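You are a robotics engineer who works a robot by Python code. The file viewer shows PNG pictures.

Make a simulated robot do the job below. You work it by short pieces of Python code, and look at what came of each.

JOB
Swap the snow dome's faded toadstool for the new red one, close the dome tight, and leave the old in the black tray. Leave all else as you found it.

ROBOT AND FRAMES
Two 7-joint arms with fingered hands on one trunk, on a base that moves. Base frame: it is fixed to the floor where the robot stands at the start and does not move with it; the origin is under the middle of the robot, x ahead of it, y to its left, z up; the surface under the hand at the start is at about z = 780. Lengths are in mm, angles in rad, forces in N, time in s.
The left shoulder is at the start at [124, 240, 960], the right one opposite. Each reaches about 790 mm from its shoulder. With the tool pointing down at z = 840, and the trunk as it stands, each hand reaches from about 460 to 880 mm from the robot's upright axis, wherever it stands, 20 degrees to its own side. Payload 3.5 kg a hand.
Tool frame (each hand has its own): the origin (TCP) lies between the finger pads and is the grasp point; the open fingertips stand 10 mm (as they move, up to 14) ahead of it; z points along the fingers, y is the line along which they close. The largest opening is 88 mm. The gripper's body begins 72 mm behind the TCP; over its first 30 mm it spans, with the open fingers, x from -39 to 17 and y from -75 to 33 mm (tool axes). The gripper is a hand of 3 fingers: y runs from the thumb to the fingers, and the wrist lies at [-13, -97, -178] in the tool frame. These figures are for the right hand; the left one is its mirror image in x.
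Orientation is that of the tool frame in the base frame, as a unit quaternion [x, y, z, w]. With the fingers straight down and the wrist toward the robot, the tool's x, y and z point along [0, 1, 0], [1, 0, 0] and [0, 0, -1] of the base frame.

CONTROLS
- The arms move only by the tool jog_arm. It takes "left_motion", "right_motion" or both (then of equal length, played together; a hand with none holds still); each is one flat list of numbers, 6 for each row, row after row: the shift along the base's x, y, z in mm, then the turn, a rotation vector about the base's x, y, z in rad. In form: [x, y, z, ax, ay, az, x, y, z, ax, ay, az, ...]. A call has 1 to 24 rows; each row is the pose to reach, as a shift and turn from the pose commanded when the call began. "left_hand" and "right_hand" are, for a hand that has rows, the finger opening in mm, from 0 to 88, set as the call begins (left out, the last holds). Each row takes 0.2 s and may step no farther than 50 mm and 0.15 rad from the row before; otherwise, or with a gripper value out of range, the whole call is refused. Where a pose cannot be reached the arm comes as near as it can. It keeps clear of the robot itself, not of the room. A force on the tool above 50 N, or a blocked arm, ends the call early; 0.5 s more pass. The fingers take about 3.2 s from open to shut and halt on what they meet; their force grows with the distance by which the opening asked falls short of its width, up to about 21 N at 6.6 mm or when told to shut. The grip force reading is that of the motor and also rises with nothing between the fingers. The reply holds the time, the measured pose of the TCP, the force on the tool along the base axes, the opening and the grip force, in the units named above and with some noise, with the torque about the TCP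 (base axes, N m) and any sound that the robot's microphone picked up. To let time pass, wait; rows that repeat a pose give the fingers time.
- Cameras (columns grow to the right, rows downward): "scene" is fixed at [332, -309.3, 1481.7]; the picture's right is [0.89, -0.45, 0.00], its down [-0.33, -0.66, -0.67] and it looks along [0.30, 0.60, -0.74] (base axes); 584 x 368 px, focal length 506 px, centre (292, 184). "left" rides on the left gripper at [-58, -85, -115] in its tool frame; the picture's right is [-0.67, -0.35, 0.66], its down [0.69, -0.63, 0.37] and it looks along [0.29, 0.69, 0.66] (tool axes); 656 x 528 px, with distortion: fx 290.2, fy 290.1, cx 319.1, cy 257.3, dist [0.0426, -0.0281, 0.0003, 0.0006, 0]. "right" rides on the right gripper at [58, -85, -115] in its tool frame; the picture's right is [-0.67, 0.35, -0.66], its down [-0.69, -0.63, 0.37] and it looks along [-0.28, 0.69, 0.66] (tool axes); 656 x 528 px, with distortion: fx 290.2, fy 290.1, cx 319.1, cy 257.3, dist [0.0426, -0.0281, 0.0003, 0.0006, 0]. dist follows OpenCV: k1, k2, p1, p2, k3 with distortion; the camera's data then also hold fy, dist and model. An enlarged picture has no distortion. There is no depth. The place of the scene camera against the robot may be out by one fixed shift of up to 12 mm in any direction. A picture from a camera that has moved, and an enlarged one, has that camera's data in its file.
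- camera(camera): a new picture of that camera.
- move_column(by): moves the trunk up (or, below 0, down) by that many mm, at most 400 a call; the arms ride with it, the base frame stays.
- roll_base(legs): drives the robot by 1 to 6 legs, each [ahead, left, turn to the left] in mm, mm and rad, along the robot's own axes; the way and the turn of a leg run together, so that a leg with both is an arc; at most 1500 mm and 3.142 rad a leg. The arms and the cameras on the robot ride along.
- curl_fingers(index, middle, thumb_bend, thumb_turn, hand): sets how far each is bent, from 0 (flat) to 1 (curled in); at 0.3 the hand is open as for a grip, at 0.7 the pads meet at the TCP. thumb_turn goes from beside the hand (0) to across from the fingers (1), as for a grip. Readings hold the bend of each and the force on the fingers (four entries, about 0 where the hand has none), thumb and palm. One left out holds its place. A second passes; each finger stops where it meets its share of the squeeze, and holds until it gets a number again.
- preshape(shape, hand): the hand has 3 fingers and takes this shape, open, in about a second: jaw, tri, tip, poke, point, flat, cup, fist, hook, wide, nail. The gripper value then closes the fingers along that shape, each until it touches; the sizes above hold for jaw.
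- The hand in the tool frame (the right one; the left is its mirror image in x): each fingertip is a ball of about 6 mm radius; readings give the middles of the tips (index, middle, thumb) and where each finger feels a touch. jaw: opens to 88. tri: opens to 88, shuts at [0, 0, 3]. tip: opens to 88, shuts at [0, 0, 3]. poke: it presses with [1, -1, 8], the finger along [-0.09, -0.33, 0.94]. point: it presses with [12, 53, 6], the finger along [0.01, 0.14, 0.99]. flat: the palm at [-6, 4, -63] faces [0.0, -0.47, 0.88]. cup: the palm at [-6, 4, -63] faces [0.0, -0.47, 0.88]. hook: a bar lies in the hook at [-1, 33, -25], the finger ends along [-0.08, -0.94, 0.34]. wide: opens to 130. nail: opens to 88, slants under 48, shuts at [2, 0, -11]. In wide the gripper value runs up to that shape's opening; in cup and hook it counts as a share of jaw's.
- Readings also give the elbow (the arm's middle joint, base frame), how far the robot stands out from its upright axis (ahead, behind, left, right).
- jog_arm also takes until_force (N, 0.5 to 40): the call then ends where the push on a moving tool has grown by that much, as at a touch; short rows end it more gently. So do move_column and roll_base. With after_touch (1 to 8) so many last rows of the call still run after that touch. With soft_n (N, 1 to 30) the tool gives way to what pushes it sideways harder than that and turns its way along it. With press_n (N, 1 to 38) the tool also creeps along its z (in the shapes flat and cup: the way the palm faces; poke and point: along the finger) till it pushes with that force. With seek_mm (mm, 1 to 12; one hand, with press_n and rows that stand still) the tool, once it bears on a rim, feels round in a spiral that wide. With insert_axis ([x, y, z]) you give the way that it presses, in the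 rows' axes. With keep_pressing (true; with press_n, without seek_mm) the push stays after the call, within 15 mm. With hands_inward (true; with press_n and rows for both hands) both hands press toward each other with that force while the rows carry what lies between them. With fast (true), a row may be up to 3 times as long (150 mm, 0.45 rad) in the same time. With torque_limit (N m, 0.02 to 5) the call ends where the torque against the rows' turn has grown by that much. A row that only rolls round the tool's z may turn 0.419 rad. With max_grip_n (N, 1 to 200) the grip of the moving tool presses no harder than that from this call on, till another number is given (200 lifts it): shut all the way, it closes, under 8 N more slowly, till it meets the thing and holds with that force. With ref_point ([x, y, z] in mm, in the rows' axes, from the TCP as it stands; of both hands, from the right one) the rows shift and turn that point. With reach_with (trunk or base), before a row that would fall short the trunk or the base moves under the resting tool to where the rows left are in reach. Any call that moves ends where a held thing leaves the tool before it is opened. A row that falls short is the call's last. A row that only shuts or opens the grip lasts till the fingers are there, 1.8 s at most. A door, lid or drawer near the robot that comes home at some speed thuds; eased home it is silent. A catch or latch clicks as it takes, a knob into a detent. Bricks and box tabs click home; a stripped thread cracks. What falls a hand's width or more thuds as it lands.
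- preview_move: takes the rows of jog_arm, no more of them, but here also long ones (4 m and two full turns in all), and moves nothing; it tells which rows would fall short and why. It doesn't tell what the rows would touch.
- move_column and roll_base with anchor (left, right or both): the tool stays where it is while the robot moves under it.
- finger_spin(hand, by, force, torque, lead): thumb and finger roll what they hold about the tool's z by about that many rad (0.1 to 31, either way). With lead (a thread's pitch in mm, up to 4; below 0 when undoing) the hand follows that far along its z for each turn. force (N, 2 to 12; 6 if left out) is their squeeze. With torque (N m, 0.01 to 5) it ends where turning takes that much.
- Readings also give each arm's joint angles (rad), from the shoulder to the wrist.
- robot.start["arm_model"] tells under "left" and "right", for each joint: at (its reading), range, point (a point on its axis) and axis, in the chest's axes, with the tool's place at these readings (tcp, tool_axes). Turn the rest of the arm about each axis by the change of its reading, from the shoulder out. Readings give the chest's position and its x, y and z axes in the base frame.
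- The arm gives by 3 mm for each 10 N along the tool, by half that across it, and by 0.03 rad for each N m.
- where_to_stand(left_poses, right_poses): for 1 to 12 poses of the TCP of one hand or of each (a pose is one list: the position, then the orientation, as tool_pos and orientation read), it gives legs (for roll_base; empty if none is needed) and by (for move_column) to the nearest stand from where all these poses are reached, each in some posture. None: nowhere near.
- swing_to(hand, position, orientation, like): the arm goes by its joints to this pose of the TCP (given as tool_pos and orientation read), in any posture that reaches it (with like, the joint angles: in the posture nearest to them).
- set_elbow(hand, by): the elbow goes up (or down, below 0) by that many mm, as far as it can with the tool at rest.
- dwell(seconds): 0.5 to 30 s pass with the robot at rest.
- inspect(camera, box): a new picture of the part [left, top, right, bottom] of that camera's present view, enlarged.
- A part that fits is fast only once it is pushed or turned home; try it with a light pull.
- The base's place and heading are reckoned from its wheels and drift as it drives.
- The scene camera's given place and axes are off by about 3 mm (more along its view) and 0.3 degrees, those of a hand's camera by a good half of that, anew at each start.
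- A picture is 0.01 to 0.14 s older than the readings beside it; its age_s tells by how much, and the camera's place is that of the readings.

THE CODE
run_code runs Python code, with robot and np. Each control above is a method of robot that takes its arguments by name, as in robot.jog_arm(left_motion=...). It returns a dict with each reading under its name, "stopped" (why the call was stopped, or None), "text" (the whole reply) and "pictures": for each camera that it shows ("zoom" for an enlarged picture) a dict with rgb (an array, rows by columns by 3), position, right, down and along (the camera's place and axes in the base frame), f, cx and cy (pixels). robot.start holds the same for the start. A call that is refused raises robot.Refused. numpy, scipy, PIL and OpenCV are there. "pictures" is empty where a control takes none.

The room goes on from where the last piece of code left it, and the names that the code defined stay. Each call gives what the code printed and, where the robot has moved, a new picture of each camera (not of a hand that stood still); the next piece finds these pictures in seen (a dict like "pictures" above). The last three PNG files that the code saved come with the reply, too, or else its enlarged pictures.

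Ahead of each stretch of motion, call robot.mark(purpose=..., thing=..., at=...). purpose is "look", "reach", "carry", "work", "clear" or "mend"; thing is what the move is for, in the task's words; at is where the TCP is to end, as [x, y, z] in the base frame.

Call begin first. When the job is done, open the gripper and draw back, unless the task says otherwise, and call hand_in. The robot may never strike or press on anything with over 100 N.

Request:
begin()

```text
The code runs in /workdir/runs/start0.
t: 0.0
left_tool_pos: [438.4, 353.3, 1010.5]
left_orientation: [0.707, 0.707, 0.0, 0.0]
left_ft_force: [0.5, -0.9, 0.3]
left_torque: [0.03, 0.0, 0.04]
left_grip_width: 87.5
left_finger_force: 0.1
left_shape: jaw
left_bend: [0.3, 0.3, 0.3, 0.97]
left_finger forces: [0.0, 0.0, 0.0, 0.0, 0.1, 0.1]
left_fingertips: [[-5.4, 49.0, 2.2], [8.8, 50.0, 2.1], [0.4, -50.3, 0.8]]
left_joint angles: [0.22, 1.745, 0.974, 2.114, 2.393, -2.046, 1.407]
left_elbow: [169.1, 533.2, 1028.5]
right_tool_pos: [459.9, -110.6, 976.0]
right_orientation: [0.707, 0.707, -0.001, 0.0]
right_ft_force: [-0.8, -0.4, -0.6]
right_torque: [0.02, -0.01, -0.03]
right_grip_width: 87.5
right_finger_force: 0.1
right_shape: jaw
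right_bend: [0.3, 0.3, 0.3, 0.97]
right_finger forces: [0.0, 0.1, 0.0, 0.0, 0.0, 0.0]
right_fingertips: [[4.6, 49.3, 1.9], [-8.8, 51.0, 3.3], [-0.4, -49.4, 0.7]]
right_joint angles: [2.299, 1.25, -1.157, 2.3, -2.255, 2.035, -2.25]
right_elbow: [348.6, -409.6, 1120.6]
trunk travel left (down, up): [-72.0, 383.0]
robot x, y, heading: [3.2, 1.8, -0.002]
stands out: [523.0, 245.0, 599.0, 471.0]
chest position: [87.1, -0.8, 975.3]
chest axes: [[0.926, -0.0003, -0.3776], [0.0, 1.0, -0.0008], [0.3776, 0.0008, 0.926]]
at 0 s; pictures: scene, right, left
```

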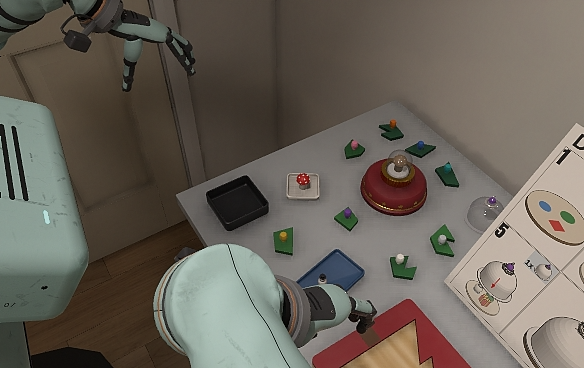

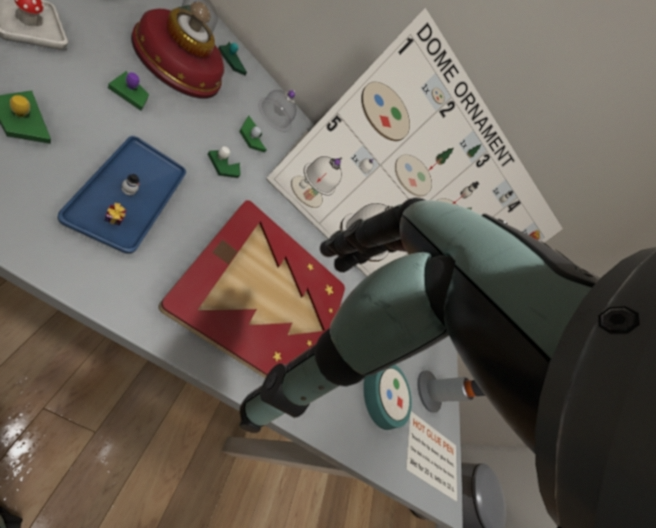

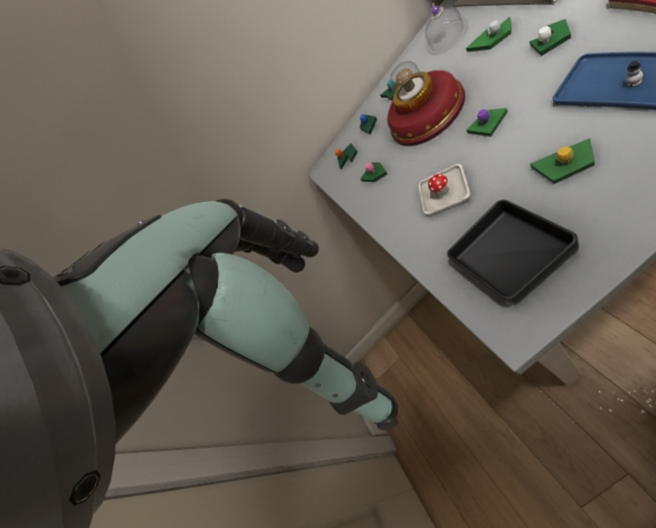

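```python
from PIL import Image
import json
print(robot.start.keys())
print(robot.start['arm_model'])
for k,v in robot.start['pictures'].items():
    print(k,{a:b for a,b in v.items() if a!='rgb'})
Z={}
Z['s_dome']=robot.inspect(camera='scene',box=[345,140,445,220])['pictures']['zoom']
Z['s_new']=robot.inspect(camera='scene',box=[265,155,345,210])['pictures']['zoom']
Z['l_dome']=robot.inspect(camera='left',box=[370,50,480,150])['pictures']['zoom']
for k,v in Z.items():
    print(k,v['rgb'].shape,{a:b for a,b in v.items() if a!='rgb'})
```

```text
dict_keys(['stopped', 'text', 't', 'left_tool_pos', 'left_orientation', 'left_ft_force', 'left_torque', 'left_grip_width', 'left_finger_force', 'left_shape', 'left_bend', 'left_finger forces', 'left_fingertips', 'left_joint angles', 'left_elbow', 'right_tool_pos', 'right_orientation', 'right_ft_force', 'right_torque', 'right_grip_width', 'right_finger_force', 'right_shape', 'right_bend', 'right_finger forces', 'right_fingertips', 'right_joint angles', 'right_elbow', 'trunk travel left (down, up)', 'robot x, y, heading', 'stands out', 'chest position', 'chest axes', 'pictures', 'arm_model'])
{'left': {'at': [0.21921, 1.74533, 0.97407, 2.11377, 2.39285, -2.04622, 1.40639], 'range': [[-1.15192, 2.96706], [-0.40143, 2.56563], [-2.56563, 2.56563], [0.03491, 2.51327], [-2.86234, 2.86234], [-2.86234, 2.86234], [-3.00197, 3.00197]], 'point': [[35.7, 172.2, 0.2], [40.0, 239.5, 0.7], [42.3, 328.4, 16.7], [58.4, 530.7, 80.5], [92.0, 492.2, 161.7], [150.3, 364.4, 296.1], [197.7, 364.4, 268.1]], 'axis': [[0.0015, -0.9551, -0.2962], [0.9752, -0.0641, 0.2117], [-0.0262, -0.9838, -0.1773], [0.9301, 0.041, -0.365], [-0.3002, 0.6577, -0.6909], [-0.8649, -0.1404, -0.4819], [-0.8613, -0.0008, 0.5081]], 'slides': [False, False, False, False, False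, False, False], 'tcp': [307.8, 351.9, 168.7], 'tool_axes': [[0.0003, 1.0, 0.0022], [0.9241, -0.0011, 0.3821], [0.3821, 0.0019, -0.9241]]}, 'right': {'at': [2.2979, 1.25, -1.1575, 2.30052, -2.25531, 2.03436, -2.25008], 'range': [[-1.15192, 2.96706], [-0.40143, 2.56563], [-2.56563, 2.56563], [0.03491, 2.51327], [-2.86234, 2.86234], [-2.86234, 2.86234], [-3.00197, 3.00197]], 'point': [[35.8, -173.8, -0.1], [50.5, -231.4, 31.6], [89.6, -291.3, 86.8], [189.0, -409.6, 233.1], [197.0, -318.5, 261.8], [182.6, -124.8, 270.1], [229.9, -124.7, 242.1]], 'axis': [[-0.0009, -0.9556, 0.2948], [0.6677, -0.22, -0.7112], [0.4322, -0.6632, 0.611], [-0.8549, -0.0858, 0.5116], [-0.0743, 0.9963, 0.0429], [0.0866, 0.5444, -0.8343], [0.8603, 0.0007, -0.5098]], 'slides': [False, False, False, False, False, False, False], 'tcp': [339.8, -112.0, 142.5], 'tool_axes': [[-0.0006, 1.0, 0.0004], [0.9249, 0.0004, 0.3803], [0.3803, 0.0006, -0.9249]]}}
scene {'position': array([ 332. , -309.3, 1481.7]), 'right': array([ 0.893, -0.45 ,  0.   ]), 'down': array([-0.3338, -0.6624, -0.6706]), 'along': array([ 0.3018,  0.5989, -0.7418]), 'f': 505.5, 'cx': 292.0, 'cy': 184.0, 'age_s': 0.111}
right {'position': array([ 374. ,  -51.3, 1090.8]), 'right': array([ 0.3505, -0.6688,  0.6556]), 'down': array([-0.6289, -0.6868, -0.3644]), 'along': array([ 0.694 , -0.2846, -0.6613]), 'f': 290.2, 'cx': 319.1, 'cy': 257.3, 'fy': 290.1, 'dist': array([ 0.0426, -0.0281,  0.0003,  0.0006,  0.    ]), 'model': 'radial', 'age_s': 0.048}
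left {'position': array([ 354.9,  295.2, 1125.3]), 'right': array([-0.3496, -0.6681, -0.6569]), 'down': array([-0.6276,  0.6875, -0.3653]), 'along': array([ 0.6956,  0.2846, -0.6597]), 'f': 290.2, 'cx': 319.1, 'cy': 257.3, 'fy': 290.1, 'dist': array([ 0.0426, -0.0281,  0.0003,  0.0006,  0.    ]), 'model': 'radial', 'age_s': 0.031}
s_dome (368, 584, 3) {'position': array([ 332. , -309.3, 1481.7]), 'right': array([ 0.893, -0.45 ,  0.   ]), 'down': array([-0.3338, -0.6624, -0.6706]), 'along': array([ 0.3018,  0.5989, -0.7418]), 'f': 2325.5, 'cx': -181.8, 'cy': 202.4, 'age_s': 0.111}
s_new (368, 584, 3) {'position': array([ 332. , -309.3, 1481.7]), 'right': array([ 0.893, -0.45 ,  0.   ]), 'down': array([-0.3338, -0.6624, -0.6706]), 'along': array([ 0.3018,  0.5989, -0.7418]), 'f': 3382.5, 'cx': 205.0, 'cy': 194.0, 'age_s': 0.111}
l_dome (527, 656, 3) {'position': array([ 354.9,  295.2, 1125.3]), 'right': array([-0.3496, -0.6681, -0.6569]), 'down': array([-0.6276,  0.6875, -0.3653]), 'along': array([ 0.6956,  0.2846, -0.6597]), 'f': 1553.5, 'cx': -231.1, 'cy': 1094.4, 'age_s': 0.031}
at 0 s; pictures: 002_zoom.png, 003_zoom.png, 004_zoom.png
```

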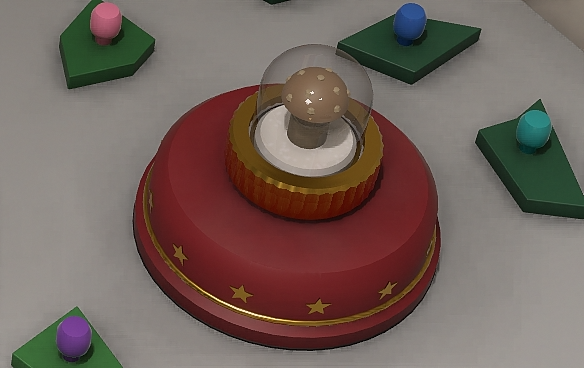

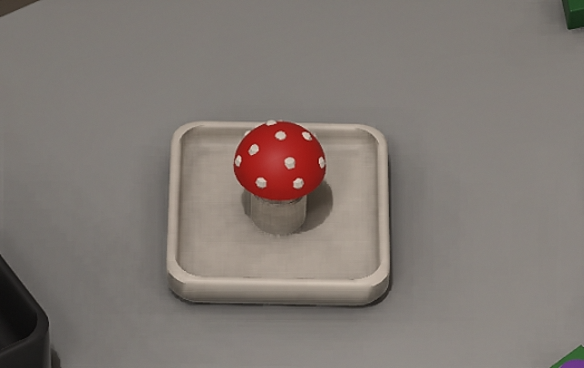

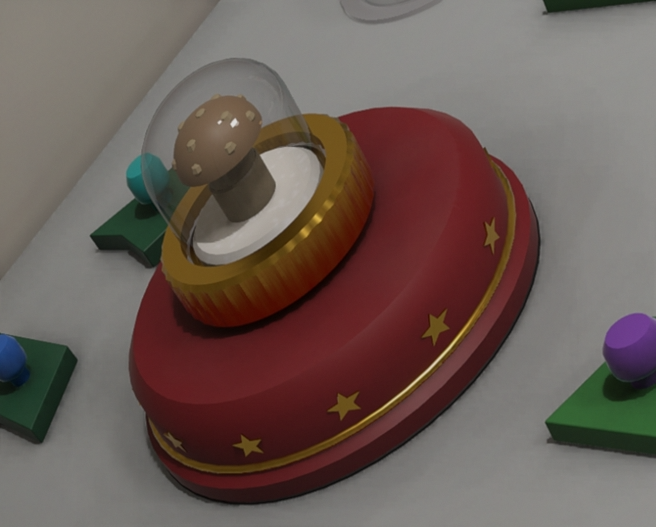

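```python
Z['r_card']=robot.inspect(camera='right',box=[260,0,570,280])['pictures']['zoom']
Z['r_dome']=robot.inspect(camera='right',box=[120,0,240,100])['pictures']['zoom']
Z['l_new']=robot.inspect(camera='left',box=[400,150,490,225])['pictures']['zoom']
```

```text
at 0 s; pictures: 005_zoom.png, 006_zoom.png, 007_zoom.png
```

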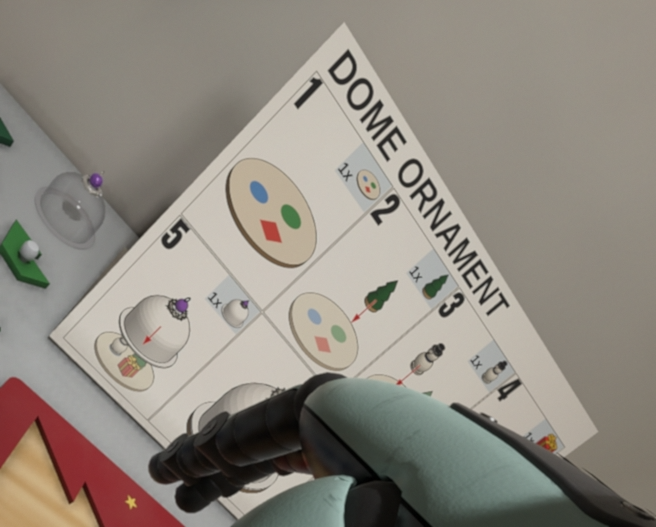

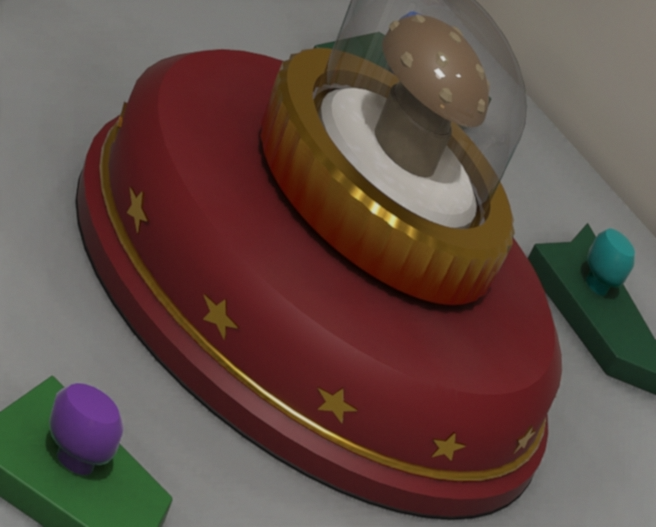

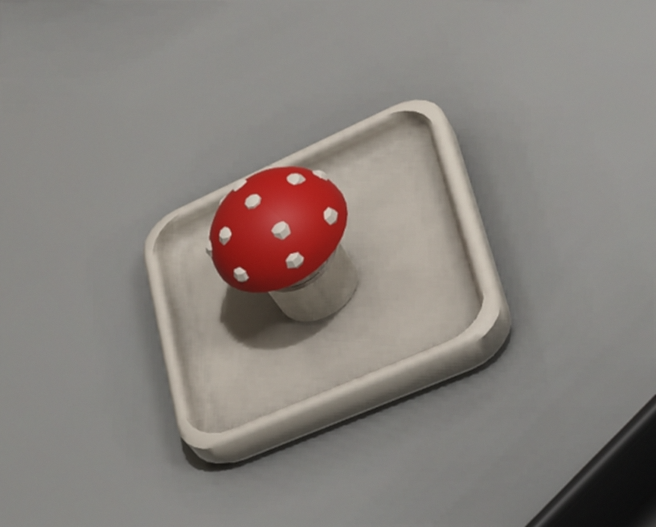

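```python
Z['s_all']=robot.inspect(camera='scene',box=[170,90,510,304])['pictures']['zoom']
Z['l_all']=robot.inspect(camera='left',box=[300,0,656,380])['pictures']['zoom']
Z['s_card']=robot.inspect(camera='scene',box=[430,120,584,368])['pictures']['zoom']
```

```text
at 0 s; pictures: 008_zoom.png, 009_zoom.png, 010_zoom.png
```

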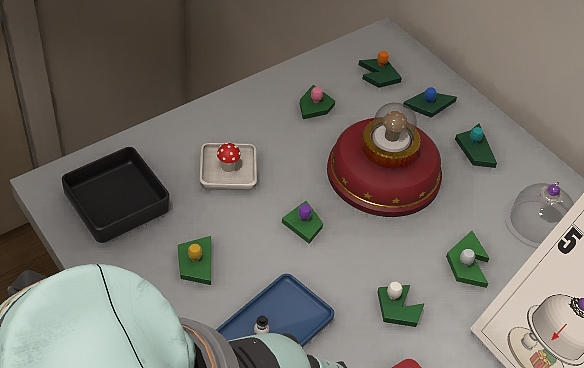

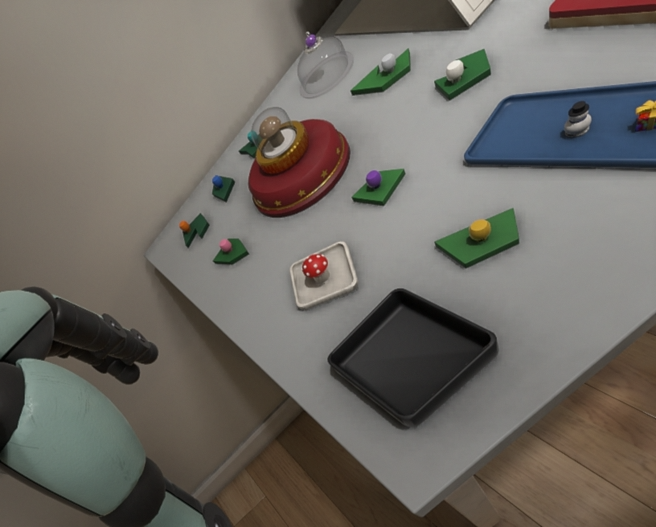

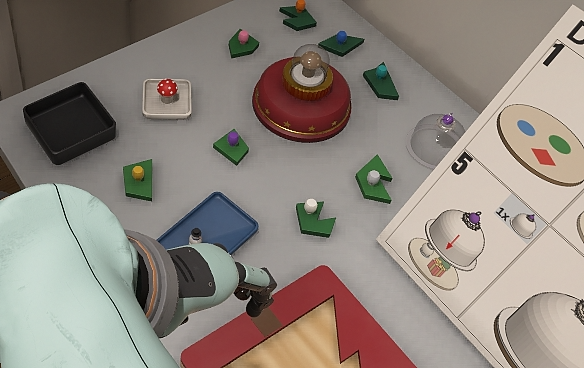

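```python
import cv2
from scipy.spatial.transform import Rotation as R
from scipy.optimize import least_squares
np.set_printoptions(precision=2,suppress=True,linewidth=150)
def ray(p,u,v):
    if 'dist' in p and p.get('dist') is not None:
        K=np.array([[p['f'],0,p['cx']],[0,p.get('fy',p['f']),p['cy']],[0,0,1]])
        x,y=cv2.undistortPoints(np.array([[[u,v]]],float),K,np.array(p['dist']))[0,0]
    else:
        x,y=(u-p['cx'])/p['f'],(v-p['cy'])/p['f']
    d=x*np.array(p['right'])+y*np.array(p['down'])+np.array(p['along'])
    return np.array(p['position'],float),d/np.linalg.norm(d)
def proj(p,X):
    X=np.atleast_2d(X)-np.array(p['position'])
    c=np.stack([X@p['right'],X@p['down'],X@p['along']],1)
    if 'dist' in p and p.get('dist') is not None:
        K=np.array([[p['f'],0,p['cx']],[0,p.get('fy',p['f']),p['cy']],[0,0,1]])
        return cv2.projectPoints(c,np.zeros(3),np.zeros(3),K,np.array(p['dist']))[0][:,0]
    return np.stack([p['cx']+p['f']*c[:,0]/c[:,2],p['cy']+p['f']*c[:,1]/c[:,2]],1)
def tri(*obs):
    A=np.zeros((3,3));b=np.zeros(3);rs=[]
    for p,u,v in obs:
        o,d=ray(p,u,v);M=np.eye(3)-np.outer(d,d);A+=M;b+=M@o;rs.append((o,M))
    X=np.linalg.solve(A,b)
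    return X,np.array([np.linalg.norm(M@(X-o)) for o,M in rs])
def onz(p,u,v,z):
    o,d=ray(p,u,v);return o+d*(z-o[2])/d[2]
print('old cap',tri((Z['s_dome'],316,95),(Z['l_dome'],217,141),(Z['r_dome'],437,70)))
print('old cap LR',tri((Z['l_dome'],217,141),(Z['r_dome'],437,70)))
print('purple',tri((Z['s_dome'],74,337),(Z['l_dome'],637,347),(Z['r_dome'],87,423)))
print('purple LR',tri((Z['l_dome'],637,347),(Z['r_dome'],87,423)))
Z['r_new']=robot.inspect(camera='right',box=[0,0,90,70])['pictures']['zoom']
Z['r_blue']=robot.inspect(camera='right',box=[50,125,200,260])['pictures']['zoom']
Z['l_tray']=robot.inspect(camera='left',box=[435,190,595,315])['pictures']['zoom']
```

```text
old cap (array([774.07, 155.4 , 860.07]), array([2.12, 2.05, 0.58]))
old cap LR (array([771.53, 154.97, 860.44]), array([0.73, 0.73]))
purple (array([662.3 , 135.51, 801.04]), array([1.53, 1.39, 0.32]))
purple LR (array([661.  , 135.31, 801.32]), array([0.52, 0.52]))
at 0 s; pictures: 011_zoom.png, 012_zoom.png, 013_zoom.png
```

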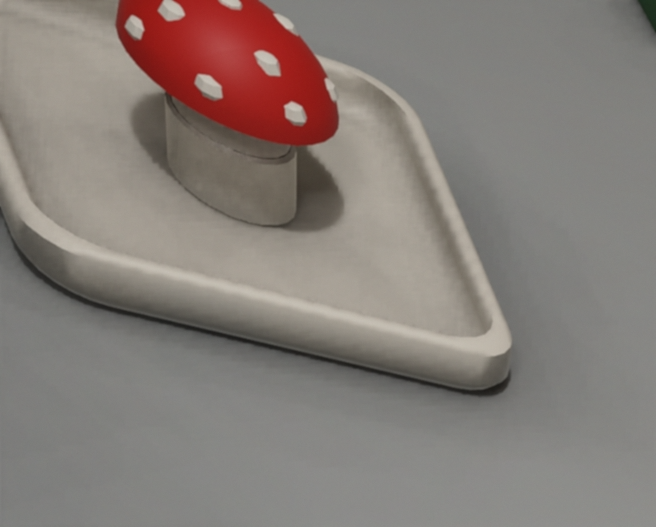

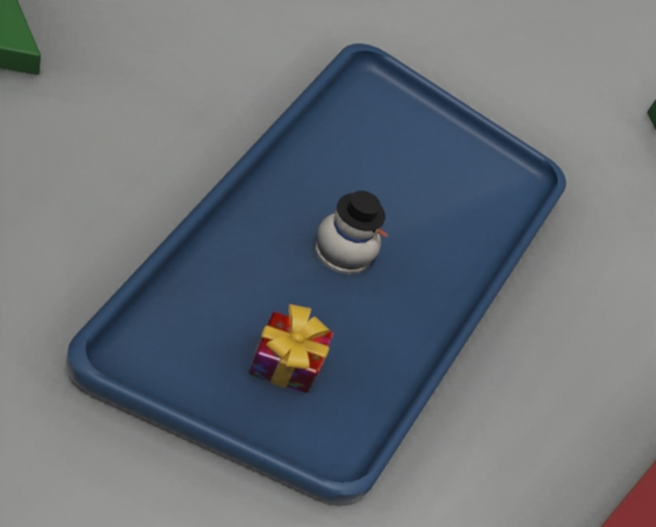

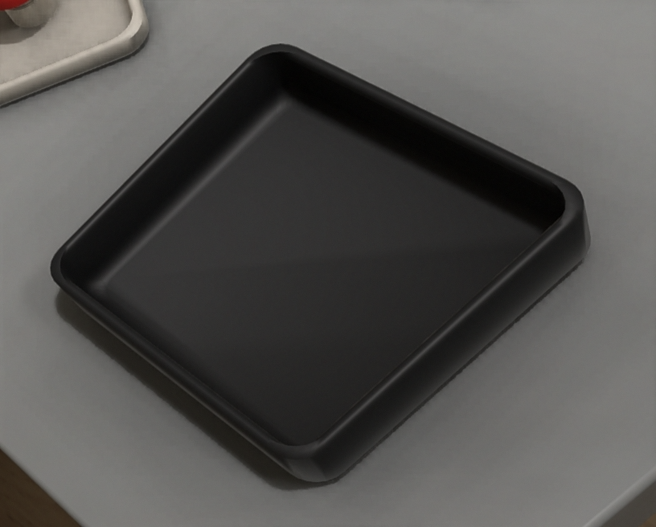

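```python
from PIL import ImageDraw
def circ(c,r,n=120):
    t=np.linspace(0,2*np.pi,n);return np.stack([c[0]+r*np.cos(t),c[1]+r*np.sin(t),np.full(n,c[2])],1)
def overlay(p,curves,name,scale=1.5,pts=()):
    im=Image.fromarray(p['rgb']).resize((int(p['rgb'].shape[1]*scale),int(p['rgb'].shape[0]*scale)),Image.LANCZOS)
    d=ImageDraw.Draw(im);cols=['cyan','lime','yellow','magenta','white','orange','blue']
    for i,c in enumerate(curves):
        uv=(proj(p,c))*scale
        d.line([tuple(a) for a in uv],fill=cols[i%7],width=1)
    for X in pts:
        u,v=proj(p,X)[0]*scale;d.line([u-5,v,u+5,v],fill='cyan');d.line([u,v-5,u,v+5],fill='cyan')
    im.save(name);return im
def fitcirc(obs,x0):
    def f(x):
        r=[]
        for p,pts in obs:
            uv=proj(p,circ(x[:3],x[3],1500))
            for q in pts:
                X=onz(p,*q,x[2]);s=np.sign(np.hypot(*(X[:2]-x[:2]))-x[3])
                r.append(s*np.min(np.linalg.norm(uv-np.array(q),axis=1)))
        return r
    s=least_squares(f,x0,diff_step=1e-4);return s.x,np.array(s.fun)
ring_l=[(162,262),(172,282),(200,293),(240,285),(290,248),(325,200),(345,155),(343,128),(318,114)]
ring_r=[(300,50),(283,70),(290,115),(325,165),(380,212),(440,246),(485,256),(510,238),(510,205)]
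ring_s=[(230,137),(240,165),(270,187),(305,193),(345,187),(372,168),(383,142),(375,113),(240,107)]
print('ring top LR',fitcirc([(Z['l_dome'],ring_l),(Z['r_dome'],ring_r)],[771,155,838,29]))
print('ring top all',fitcirc([(Z['l_dome'],ring_l),(Z['r_dome'],ring_r),(Z['s_dome'],ring_s)],[771,155,838,29]))
rb_l=[(195,318),(225,326),(270,314),(320,280),(355,238),(373,195)]
rb_r=[(262,140),(280,190),(330,245),(390,287),(445,304),(480,296)]
print('ring bot',fitcirc([(Z['l_dome'],rb_l),(Z['r_dome'],rb_r)],[771,155,822,29]))
b_l=[(170,480),(250,503),(350,480),(440,415),(510,325),(539,245)]
b_r=[(77,200),(100,280),(180,385),(290,467),(400,510),(480,516),(530,480)]
print('base bot',fitcirc([(Z['l_dome'],b_l),(Z['r_dome'],b_r)],[771,155,780,60]))
w_l=[(193,245),(215,264),(260,250),(300,213),(322,170),(300,146)]
w_r=[(323,105),(345,150),(395,198),(450,225),(474,210),(345,89)]
print('white',fitcirc([(Z['l_dome'],w_l),(Z['r_dome'],w_r)],[771,155,838,20]))
print('new cap',tri((Z['s_new'],280,160),(Z['l_new'],278,229),(Z['r_new'],228,56)))
print('new cap LR',tri((Z['l_new'],278,229),(Z['r_new'],228,56)))
```

```text
ring top LR (array([773.23, 155.52, 837.1 ,  28.48]), array([-3.57, -2.62,  2.53,  5.83,  2.38, -3.25, -2.16,  0.43,  0.26,  1.59, -1.02,  0.45,  0.13, -1.93, -1.49,  0.85,  0.65,  2.23]))
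ring top all (array([774.32, 155.73, 836.92,  28.7 ]), array([-6.45, -4.75,  2.06,  6.27,  3.51, -1.66, -0.26,  1.96,  0.25,  0.9 , -0.15,  1.92,  1.52, -0.75, -0.79,  0.53, -1.57,  0.06, -2.12, -0.43,
       -0.58, -3.66, -4.57, -2.47,  4.52, 10.43,  0.14]))
ring bot (array([772.59, 155.03, 822.13,  28.48]), array([ 0.57, -0.23,  0.36,  0.43, -0.2 ,  0.84, -0.89,  0.66, -0.4 ,  0.23, -0.89, -0.1 ]))
base bot (array([773.45, 155.4 , 782.35,  59.98]), array([ 1.44, -2.26,  3.72,  1.05, -1.8 ,  1.64, -0.79, -0.94,  0.97,  0.41, -2.26, -0.17, -0.3 ]))
white (array([772.23, 154.98, 836.73,  18.87]), array([-0.6 ,  2.6 ,  3.66,  2.59,  4.5 , -1.28, -1.35, -5.33, -4.62, -0.29,  0.2 ,  0.04]))
new cap (array([627.62, 234.26, 809.29]), array([1.62, 1.26, 0.4 ]))
new cap LR (array([626.62, 233.81, 809.26]), array([0.37, 0.37]))
at 0 s; pictures: none, as the robot has not moved
```

```python
C=np.array([772.5,155.1])
cur=[circ([*C,837],28.5),circ([*C,822],28.5),circ([*C,781],60),circ([*C,837],20),circ([*C,858],20),circ([*C,860],11.5)]
overlay(Z['l_dome'],cur,'o1.png',pts=[[*C,878],[*C,868]]);overlay(Z['s_dome'],cur,'o2.png',pts=[[*C,878],[*C,868]])
def topview(p,z,x0,x1,y0,y1,s=2):
    xs=np.arange(x1,x0,-1/s);ys=np.arange(y1,y0,-1/s)
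    X,Y=np.meshgrid(xs,ys,indexing='ij')
    uv=proj(p,np.stack([X.ravel(),Y.ravel(),np.full(X.size,z)],1).astype(float)).reshape(X.shape+(2,)).astype(np.float32)
    im=Image.fromarray(cv2.remap(p['rgb'],uv[...,0],uv[...,1],cv2.INTER_CUBIC));d=ImageDraw.Draw(im)
    for x in range(int(np.ceil(x0/50)*50),x1,50): d.line([0,(x1-x)*s,im.width,(x1-x)*s],fill=(255,255,0));d.text((2,(x1-x)*s),str(x))
    for y in range(int(np.ceil(y0/50)*50),y1,50): d.line([(y1-y)*s,0,(y1-y)*s,im.height],fill=(255,255,0));d.text(((y1-y)*s,2),str(y))
    return im
topview(Z['s_all'],781,420,980,-120,400,1.8).save('top.png')
for u,v in [(270,46),(578,192),(310,455),(53,272)]: print(onz(Z['l_tray'],u,v,803))
```

```text
[550.07 210.13 803.  ]
[472.2  201.79 803.  ]
[462.38 280.1  803.  ]
[541.77 289.86 803.  ]
at 0 s; pictures: o1.png, o2.png, top.png
```

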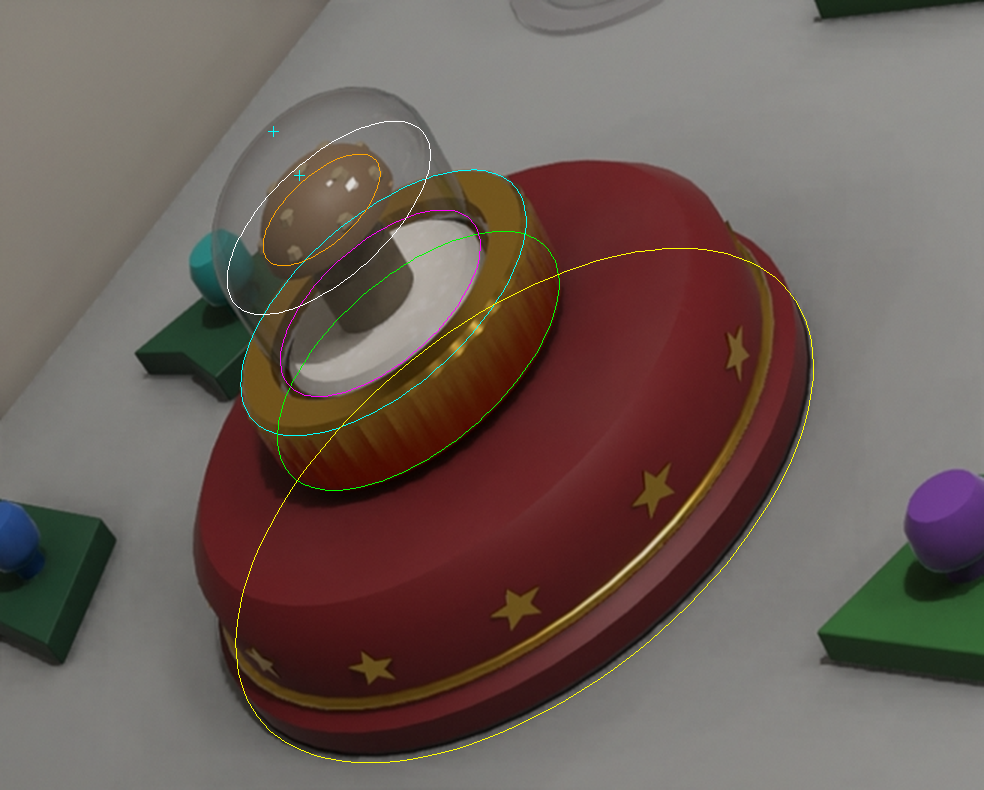

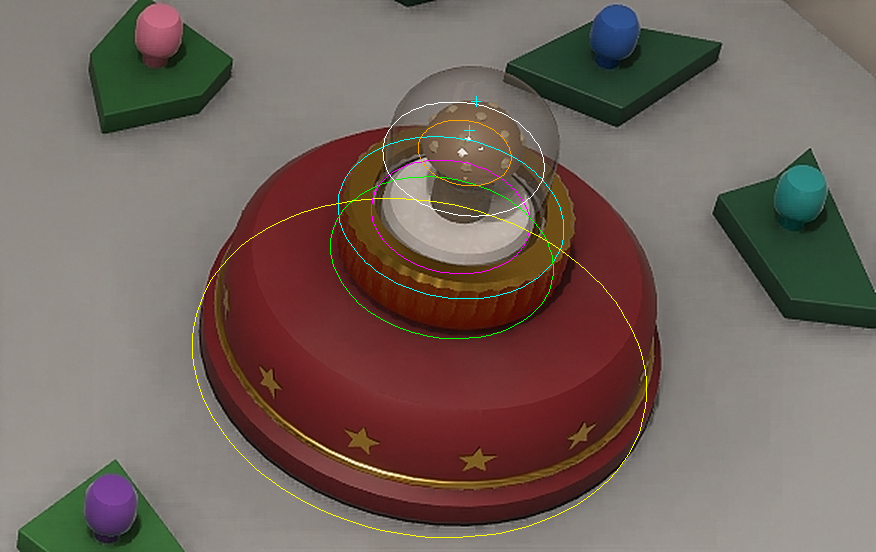

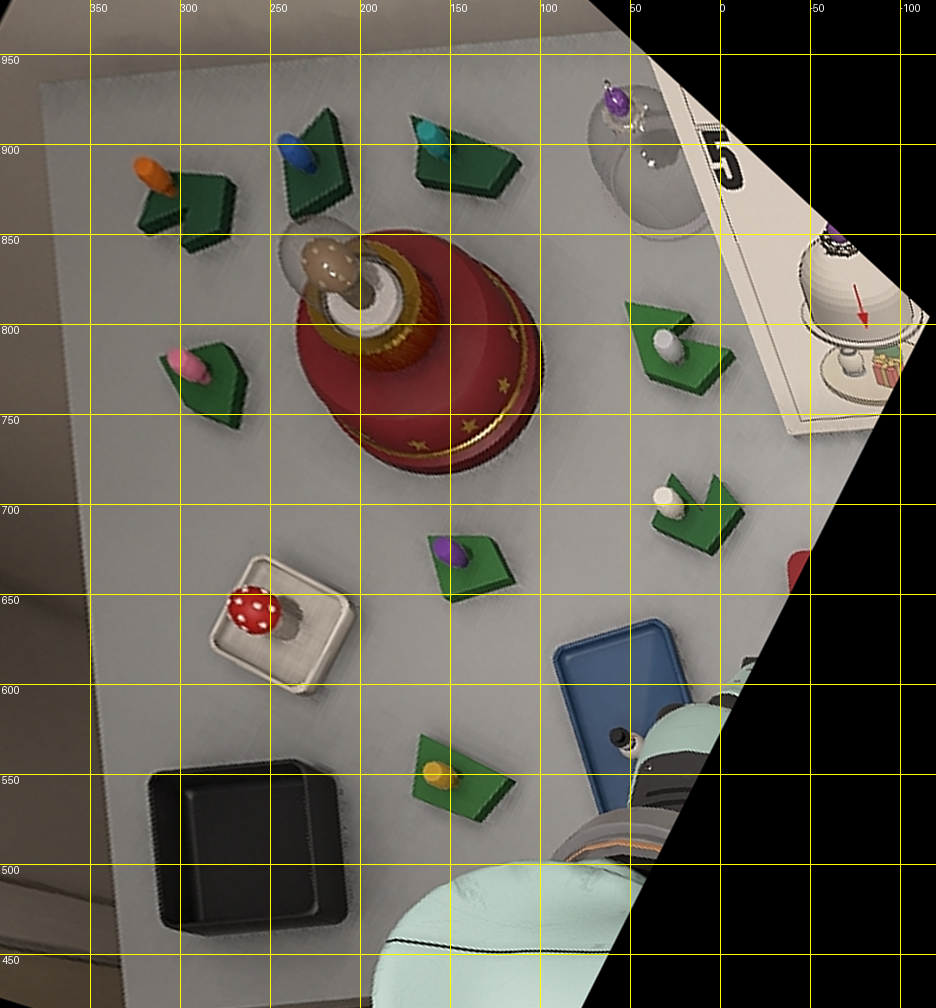

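```python
S=robot.start
p0=np.array(S['left_tool_pos']);tgt=np.array([772.5,155.1,837])
for y0 in (-90,-60):
    rows=[]
    for yaw in range(y0,101,10):
        rows+= [*(tgt-p0),0,0,np.radians(yaw)]
    r=robot.preview_move(left_motion=[float(a) for a in rows]);print(y0,r['text']);print({k:v for k,v in r.items() if k not in('text','pictures')})
```

```text
-90 left hand would fall short: row 1, 2, 3, 4, 17, 18, 19, 20 (row 1: the arm is stretched; short by 46.0 mm and 0.157 rad; no clear posture reaches the last pose from here; it does with the base 200.0 mm ahead and 0.0 to the left; with reach_with the robot looks for a place from which the rows are in reach)
left fingertips at the last pose, as now bent (base frame): [[769.0, 204.0, 837.0], [755.0, 202.0, 836.0], [781.0, 105.0, 838.0]]
{'stopped': None, 'left hand would fall short': 'row 1, 2, 3, 4, 17, 18, 19, 20 (row 1: the arm is stretched; short by 46.0 mm and 0.157 rad; no clear posture reaches the last pose from here; it does with the base 200.0 mm ahead and 0.0 to the left; with reach_with the robot looks for a place from which the rows are in reach)', 'left fingertips at the last pose, as now bent (base frame)': [[769.0, 204.0, 837.0], [755.0, 202.0, 836.0], [781.0, 105.0, 838.0]]}
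-60 left hand would fall short: row 14, 15, 16, 17 (row 14: the arm is stretched; short by 1.0 mm and 0.157 rad; no clear posture reaches the last pose from here; it does with the base 200.0 mm ahead and 0.0 to the left; with reach_with the robot looks for a place from which the rows are in reach)
left fingertips at the last pose, as now bent (base frame): [[769.0, 204.0, 837.0], [755.0, 202.0, 836.0], [781.0, 105.0, 838.0]]
{'stopped': None, 'left hand would fall short': 'row 14, 15, 16, 17 (row 14: the arm is stretched; short by 1.0 mm and 0.157 rad; no clear posture reaches the last pose from here; it does with the base 200.0 mm ahead and 0.0 to the left; with reach_with the robot looks for a place from which the rows are in reach)', 'left fingertips at the last pose, as now bent (base frame)': [[769.0, 204.0, 837.0], [755.0, 202.0, 836.0], [781.0, 105.0, 838.0]]}
at 0 s; pictures: scene
```

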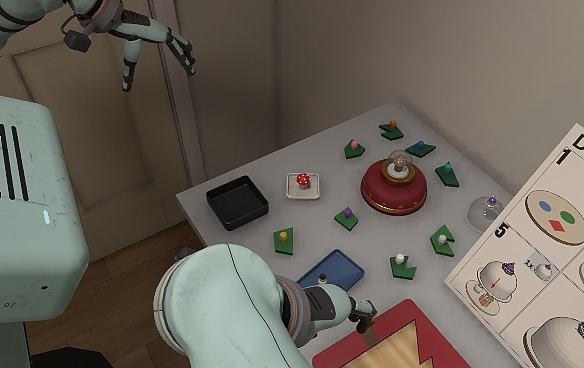

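```python
R0=R.from_matrix(np.array([[0,1,0],[1,0,0],[0,0,-1]]).T)
def Q(yaw): return (R.from_rotvec([0,0,np.radians(yaw)])*R0)
def pose(p,yaw): return [float(a) for a in (*p,*Q(yaw).as_quat())]
for rng in ((-70,70),(-90,90),(-100,60),(-60,100)):
    ps=[pose(tgt,y) for y in np.linspace(*rng,5)]+[pose([506,245,815],0),pose([627,234,810],0)]
    r=robot.where_to_stand(left_poses=ps);print(rng,r['text'])
AM=S['arm_model']
def fk(side,q):
    m=AM[side];Rm=np.eye(3);t=np.zeros(3);pts=[]
    for i in range(7):
        a=np.array(m['axis'][i]);p=np.array(m['point'][i]);pts.append(Rm@p+t)
        Ri=R.from_rotvec(a*(q[i]-m['at'][i])).as_matrix()
        t=t+Rm@(p-Ri@p);Rm=Rm@Ri
    return Rm@np.array(m['tcp'])+t,Rm@np.array(m['tool_axes']).T,np.array(pts)
def ik(side,P,Rt,q0,cp,ca):
    ca=np.array(ca);Pc=ca@(P-cp);Rc=ca@Rt.as_matrix();rg=np.array(AM[side]['range'])
    def f(q):
        p,r,_=fk(side,q);return np.r_[p-Pc,200*R.from_matrix(r@Rc.T).as_rotvec(),2*(q-q0)]
    s=least_squares(f,np.clip(q0,rg[:,0]+1e-3,rg[:,1]-1e-3),bounds=(rg[:,0],rg[:,1]))
    return s.x,np.linalg.norm(s.fun[:6]),fk(side,s.x)[2]@ca+cp
for dx in (0,70):
    cp=np.array(S['chest position'])+[dx,0,0]
    for sg in (-1,1):
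        q=np.array(S['left_joint angles'])
        for y in range(0,121,15):
            q,e,pts=ik('left',tgt,Q(sg*y),q,cp,S['chest axes']);print(dx,sg*y,q,round(e,1),pts[3])
```

```text
(-70, 70) legs: [[225.0, -225.0, 0.0]]
by: 0.0
(-90, 90) legs: [[300.0, -225.0, 0.0]]
by: 0.0
(-100, 60) legs: [[300.0, -225.0, 0.0]]
by: 0.0
(-60, 100) legs: [[225.0, -225.0, 0.0]]
by: 0.0
0 0 [-1.15  2.57  1.54  1.49  1.41 -0.8   1.24] 98.8 [ 344.48  413.02 1040.81]
0 -15 [-1.15  2.57  1.53  1.45  1.55 -0.67  0.85] 93.4 [ 344.49  413.14 1040.44]
0 -30 [-1.15  2.57  1.51  1.41  1.8  -0.59  0.39] 93.0 [ 344.5   413.24 1040.1 ]
0 -45 [-1.15  2.57  1.51  1.37  2.11 -0.58 -0.1 ] 97.7 [ 344.5   413.33 1039.84]
0 -60 [-1.15  2.57  1.5   1.33  2.38 -0.64 -0.52] 106.8 [ 344.5   413.39 1039.68]
0 -75 [-1.15  2.57  1.5   1.3   2.58 -0.74 -0.84] 119.3 [ 344.5   413.39 1039.66]
0 -90 [-1.15  2.57  1.5   1.27  2.7  -0.87 -1.09] 134.2 [ 344.5   413.34 1039.8 ]
0 -105 [-1.15  2.57  1.51  1.26  2.77 -1.   -1.29] 150.2 [ 344.5   413.25 1040.1 ]
0 -120 [-1.15  2.57  1.53  1.25  2.79 -1.12 -1.46] 166.5 [ 344.49  413.11 1040.54]
0 0 [-1.15  2.57  1.54  1.49  1.41 -0.8   1.24] 98.8 [ 344.48  413.02 1040.81]
0 15 [-1.15  2.57  1.56  1.53  1.36 -0.94  1.56] 108.5 [ 344.47  412.9  1041.21]
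0 30 [-1.15  2.57  1.57  1.55  1.36 -1.08  1.84] 121.4 [ 344.45  412.79 1041.62]
0 45 [-1.14  2.57  1.57  1.57  1.42 -1.22  2.09] 136.5 [ 344.32  412.17 1043.83]
0 60 [-1.13  2.57  1.57  1.57  1.51 -1.34  2.34] 152.6 [ 344.14  411.49 1046.26]
0 75 [-1.11  2.57  1.57  1.57  1.62 -1.44  2.57] 168.7 [ 343.94  410.83 1048.64]
0 90 [-1.1   2.57  1.57  1.55  1.75 -1.53  2.8 ] 184.0 [ 343.72  410.24 1050.8 ]
0 105 [-1.09  2.57  1.56  1.52  1.9  -1.58  3.  ] 197.6 [ 343.48  409.63 1053.02]
0 120 [-1.05  2.57  1.49  1.42  2.09 -1.53  3.  ] 212.4 [ 342.67  408.14 1058.74]
70 0 [-1.14  2.57  1.57  1.61  1.47 -1.    1.35] 54.8 [ 414.26  411.96 1044.59]
70 -15 [-1.15  2.57  1.57  1.55  1.58 -0.86  0.97] 47.0 [ 414.4   412.55 1042.46]
70 -30 [-1.15  2.57  1.56  1.49  1.8  -0.77  0.51] 44.8 [ 414.46  412.85 1041.4 ]
70 -45 [-1.15  2.57  1.55  1.43  2.09 -0.74  0.03] 48.4 [ 414.47  412.97 1041.  ]
70 -60 [-1.15  2.57  1.54  1.38  2.37 -0.79 -0.39] 57.2 [ 414.49  413.07 1040.67]
70 -75 [-1.15  2.57  1.53  1.34  2.58 -0.89 -0.72] 70.0 [ 414.49  413.12 1040.49]
70 -90 [-1.15  2.57  1.53  1.31  2.72 -1.01 -0.97] 85.4 [ 414.49  413.11 1040.51]
70 -105 [-1.15  2.57  1.54  1.3   2.79 -1.14 -1.18] 102.2 [ 414.48  413.05 1040.73]
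70 -120 [-1.15  2.57  1.55  1.29  2.83 -1.27 -1.35] 119.1 [ 414.47  412.93 1041.12]
70 0 [-1.14  2.57  1.57  1.61  1.47 -1.    1.35] 54.8 [ 414.26  411.96 1044.59]
70 15 [-1.13  2.57  1.57  1.65  1.44 -1.15  1.68] 66.8 [ 414.12  411.43 1046.48]
70 30 [-1.11  2.57  1.57  1.67  1.47 -1.29  1.97] 81.6 [ 413.94  410.84 1048.59]
70 45 [-1.1   2.57  1.57  1.69  1.54 -1.43  2.23] 98.1 [ 413.72  410.23 1050.83]
70 60 [-1.09  2.57  1.57  1.68  1.64 -1.54  2.48] 115.0 [ 413.47  409.61 1053.1 ]
70 75 [-1.08  2.57  1.57  1.67  1.76 -1.65  2.72] 131.4 [ 413.21  409.02 1055.24]
70 90 [-1.07  2.57  1.57  1.65  1.9  -1.73  2.96] 146.5 [ 412.96  408.53 1057.06]
70 105 [-1.02  2.57  1.5   1.56  2.06 -1.69  3.  ] 161.8 [ 411.85  406.74 1063.88]
70 120 [-0.96  2.57  1.38  1.47  2.25 -1.6   3.  ] 179.9 [ 409.74  404.67 1073.04]
at 0 s; pictures: scene
```

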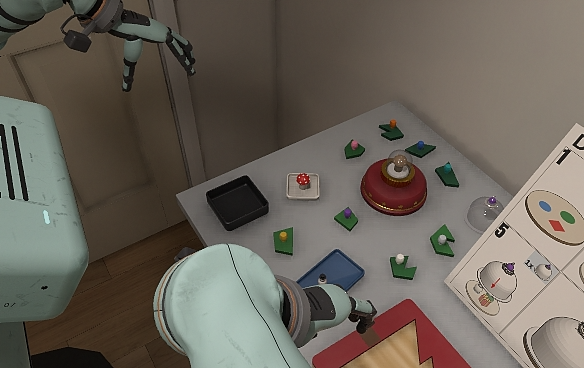

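```python
def line(d,rv,n):
    return [float(a) for i in range(1,n+1) for a in (*(np.array(d)*i/n),*(np.array(rv)*i/n))]
for yaw in (-50,-30,0):
    rows=line(np.array([772.5,155,905])-p0,[0,0,np.radians(yaw)],12)
    for y in np.linspace(yaw,60,11): rows+=[float(a) for a in (*(tgt-p0),0,0,np.radians(y))]
    print(yaw,robot.preview_move(left_motion=rows)['text'])
print(robot.where_to_stand(left_poses=[pose(tgt,y) for y in (-45,0,45)])['text'])
print(robot.where_to_stand(left_poses=[pose(tgt,y) for y in (0,)])['text'])
for dx in (0,70):
    cp=np.array(S['chest position'])+[dx,0,0]
    for sg in (-1,1):
        q=np.array([2.0,0.6,-1.2,1.2,1.5,-0.6,1.0])
        for y in range(0,106,15):
            q,e,pts=ik('left',tgt,Q(sg*y),q,cp,S['chest axes']);print(dx,sg*y,q,round(e,1),pts[3])
```

```text
-50 every row is in reach
left fingertips at the last pose, as now bent (base frame): [[801.0, 195.0, 837.0], [790.0, 202.0, 836.0], [747.0, 111.0, 838.0]]
-30 every row is in reach
left fingertips at the last pose, as now bent (base frame): [[801.0, 195.0, 837.0], [790.0, 202.0, 836.0], [747.0, 111.0, 838.0]]
0 every row is in reach
left fingertips at the last pose, as now bent (base frame): [[801.0, 195.0, 837.0], [790.0, 202.0, 836.0], [747.0, 111.0, 838.0]]
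legs: [[150.0, 0.0, 0.0]]
by: 0.0
legs: [[150.0, 0.0, 0.0]]
by: 0.0
0 0 [ 1.98  0.84 -1.47  1.08  1.66 -1.22  1.13] 0.0 [ 432.7   321.21 1021.77]
0 -15 [ 1.92  0.86 -1.37  1.04  1.76 -1.14  0.73] 0.0 [ 430.78  331.54 1009.47]
0 -30 [ 1.87  0.84 -1.24  0.94  1.91 -1.16  0.31] 0.0 [432.51 330.02 995.04]
0 -45 [ 1.84  0.76 -1.1   0.75  2.09 -1.29 -0.09] 0.0 [438.48 312.24 984.52]
0 -60 [ 1.91  0.58 -0.98  0.31  2.25 -1.53 -0.51] 0.3 [448.42 254.97 991.75]
0 -75 [ 1.94  0.54 -1.05  0.2   2.45 -1.66 -0.77] 16.9 [449.   241.05 996.48]
0 -90 [ 1.95  0.55 -1.22  0.2   2.68 -1.76 -0.95] 34.8 [448.99 241.1  996.75]
0 -105 [ 1.97  0.55 -1.32  0.2   2.83 -1.88 -1.12] 52.2 [449.   238.57 997.99]
0 0 [ 1.98  0.84 -1.47  1.08  1.66 -1.22  1.13] 0.0 [ 432.7   321.21 1021.77]
0 15 [ 2.03  0.78 -1.55  1.05  1.64 -1.35  1.48] 0.0 [ 436.98  301.7  1029.5 ]
0 30 [ 2.07  0.69 -1.61  0.95  1.7  -1.51  1.76] 0.0 [ 441.9   274.19 1032.49]
0 45 [ 2.09  0.57 -1.64  0.78  1.79 -1.68  1.99] 0.0 [ 445.82  238.09 1027.91]
0 60 [ 2.08  0.36 -1.63  0.39  1.86 -1.84  2.1 ] 0.1 [ 443.75  177.86 1008.26]
0 75 [ 2.07  0.26 -1.63  0.2   1.91 -1.95  2.29] 15.5 [437.84 148.52 997.77]
0 90 [ 2.07  0.26 -1.64  0.2   2.02 -2.08  2.58] 33.4 [437.75 148.2  997.85]
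0 105 [ 2.08  0.27 -1.65  0.2   2.16 -2.21  2.88] 50.9 [438.32 150.48 998.92]
70 0 [ 2.05  1.04 -1.57  1.53  1.6  -1.25  1.43] 0.0 [ 475.87  371.68 1048.26]
70 -15 [ 1.98  1.08 -1.49  1.51  1.67 -1.12  1.03] 0.0 [ 470.61  385.72 1036.37]
70 -30 [ 1.9   1.09 -1.38  1.44  1.83 -1.07  0.6 ] 0.0 [ 469.37  392.5  1020.98]
70 -45 [ 1.82  1.06 -1.26  1.33  2.04 -1.13  0.18] 0.0 [ 473.04  390.4  1003.49]
70 -60 [ 1.78  0.99 -1.15  1.18  2.24 -1.28 -0.17] 0.0 [481.41 377.98 988.86]
70 -75 [ 1.78  0.9  -1.08  0.99  2.42 -1.51 -0.44] 0.0 [493.36 354.48 980.72]
70 -90 [ 1.82  0.77 -1.04  0.72  2.57 -1.79 -0.67] 0.0 [507.26 316.7  980.59]
70 -105 [ 1.94  0.54 -1.01  0.21  2.7  -2.17 -0.91] 2.9 [519.01 239.67 997.04]
70 0 [ 2.05  1.04 -1.57  1.53  1.6  -1.25  1.43] 0.0 [ 475.87  371.68 1048.26]
70 15 [ 2.11  0.98 -1.64  1.5   1.63 -1.41  1.77] 0.0 [ 483.25  351.24 1058.64]
70 30 [ 2.16  0.89 -1.72  1.44  1.73 -1.57  2.07] 0.0 [ 490.88  325.39 1067.83]
70 45 [ 2.21  0.8  -1.79  1.33  1.88 -1.72  2.33] 0.0 [ 497.57  295.85 1073.92]
70 60 [ 2.24  0.69 -1.87  1.18  2.06 -1.86  2.55] 0.0 [ 502.98  264.3  1074.59]
70 75 [ 2.24  0.58 -1.93  0.98  2.26 -2.01  2.74] 0.0 [ 507.26  231.78 1067.35]
70 90 [ 2.21  0.45 -1.98  0.71  2.49 -2.19  2.93] 0.0 [ 510.36  197.03 1047.94]
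70 105 [ 2.11  0.19 -2.18  0.11  2.86 -2.45  3.  ] 4.0 [504.11 135.2  989.23]
at 0 s; pictures: scene
```

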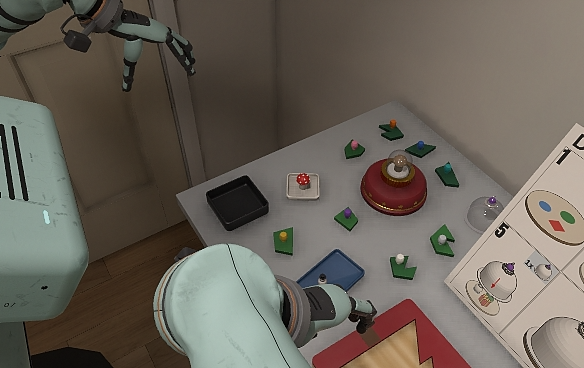

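```python
robot.mark(purpose='reach',thing="snow dome's gold ring",at=[772.5,155,837])
L=robot.roll_base(legs=[[80,0,0]]);print(L['text'])
p0=np.array(L['left_tool_pos'])
for yaw,y1 in ((-75,75),(-60,80),(-90,60)):
    rows=line(np.array([772.5,155,905])-p0,[0,0,np.radians(yaw)],12)
    for y in np.linspace(yaw,y1,12): rows+=[float(a) for a in (*(tgt-p0),0,0,np.radians(y))]
    print(yaw,robot.preview_move(left_motion=rows)['text'])
```

```text
t: 1.7
left_tool_pos: [519.7, 353.1, 1011.8]
left_orientation: [0.707, 0.707, 0.0, 0.0]
left_ft_force: [0.1, 0.6, 0.0]
left_torque: [-0.01, 0.02, -0.01]
left_grip_width: 87.5
left_finger_force: 0.0
left_shape: jaw
left_bend: [0.3, 0.3, 0.3, 0.97]
left_finger forces: [0.1, 0.0, 0.0, 0.0, 0.0, 0.0]
left_fingertips: [[-5.4, 49.0, 2.2], [8.8, 50.0, 2.1], [0.4, -50.3, 0.8]]
left_joint angles: [0.22, 1.745, 0.976, 2.112, 2.395, -2.049, 1.407]
left_elbow: [252.3, 530.0, 1026.5]
right_tool_pos: [538.2, -110.7, 976.2]
right_orientation: [0.707, 0.707, -0.001, 0.0]
right_ft_force: [0.2, 0.2, -0.1]
right_torque: [0.03, -0.02, 0.01]
right_grip_width: 87.4
right_finger_force: 0.1
right_shape: jaw
right_bend: [0.3, 0.3, 0.3, 0.97]
right_finger forces: [0.0, 0.0, 0.0, 0.0, 0.0, 0.1]
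right_fingertips: [[4.6, 49.3, 1.9], [-8.8, 51.0, 3.3], [-0.4, -49.4, 0.7]]
right_joint angles: [2.3, 1.251, -1.157, 2.3, -2.253, 2.035, -2.251]
right_elbow: [426.6, -406.4, 1121.2]
trunk travel left (down, up): [-72.0, 383.0]
robot x, y, heading: [79.6, 0.3, 0.002]
stands out: [522.0, 245.0, 599.0, 471.0]
chest position: [166.1, 0.4, 975.0]
chest axes: [[0.9262, -0.0008, -0.377], [0.0005, 1.0, -0.0008], [0.377, 0.0006, 0.9262]]
-75 every row is in reach
left fingertips at the last pose, as now bent (base frame): [[789.0, 201.0, 836.0], [776.0, 205.0, 835.0], [758.0, 106.0, 837.0]]
-60 every row is in reach
left fingertips at the last pose, as now bent (base frame): [[785.0, 202.0, 836.0], [771.0, 205.0, 835.0], [763.0, 105.0, 837.0]]
-90 every row is in reach
left fingertips at the last pose, as now bent (base frame): [[800.0, 195.0, 836.0], [789.0, 202.0, 835.0], [746.0, 111.0, 837.0]]
at 2 s; pictures: scene, right, left
```

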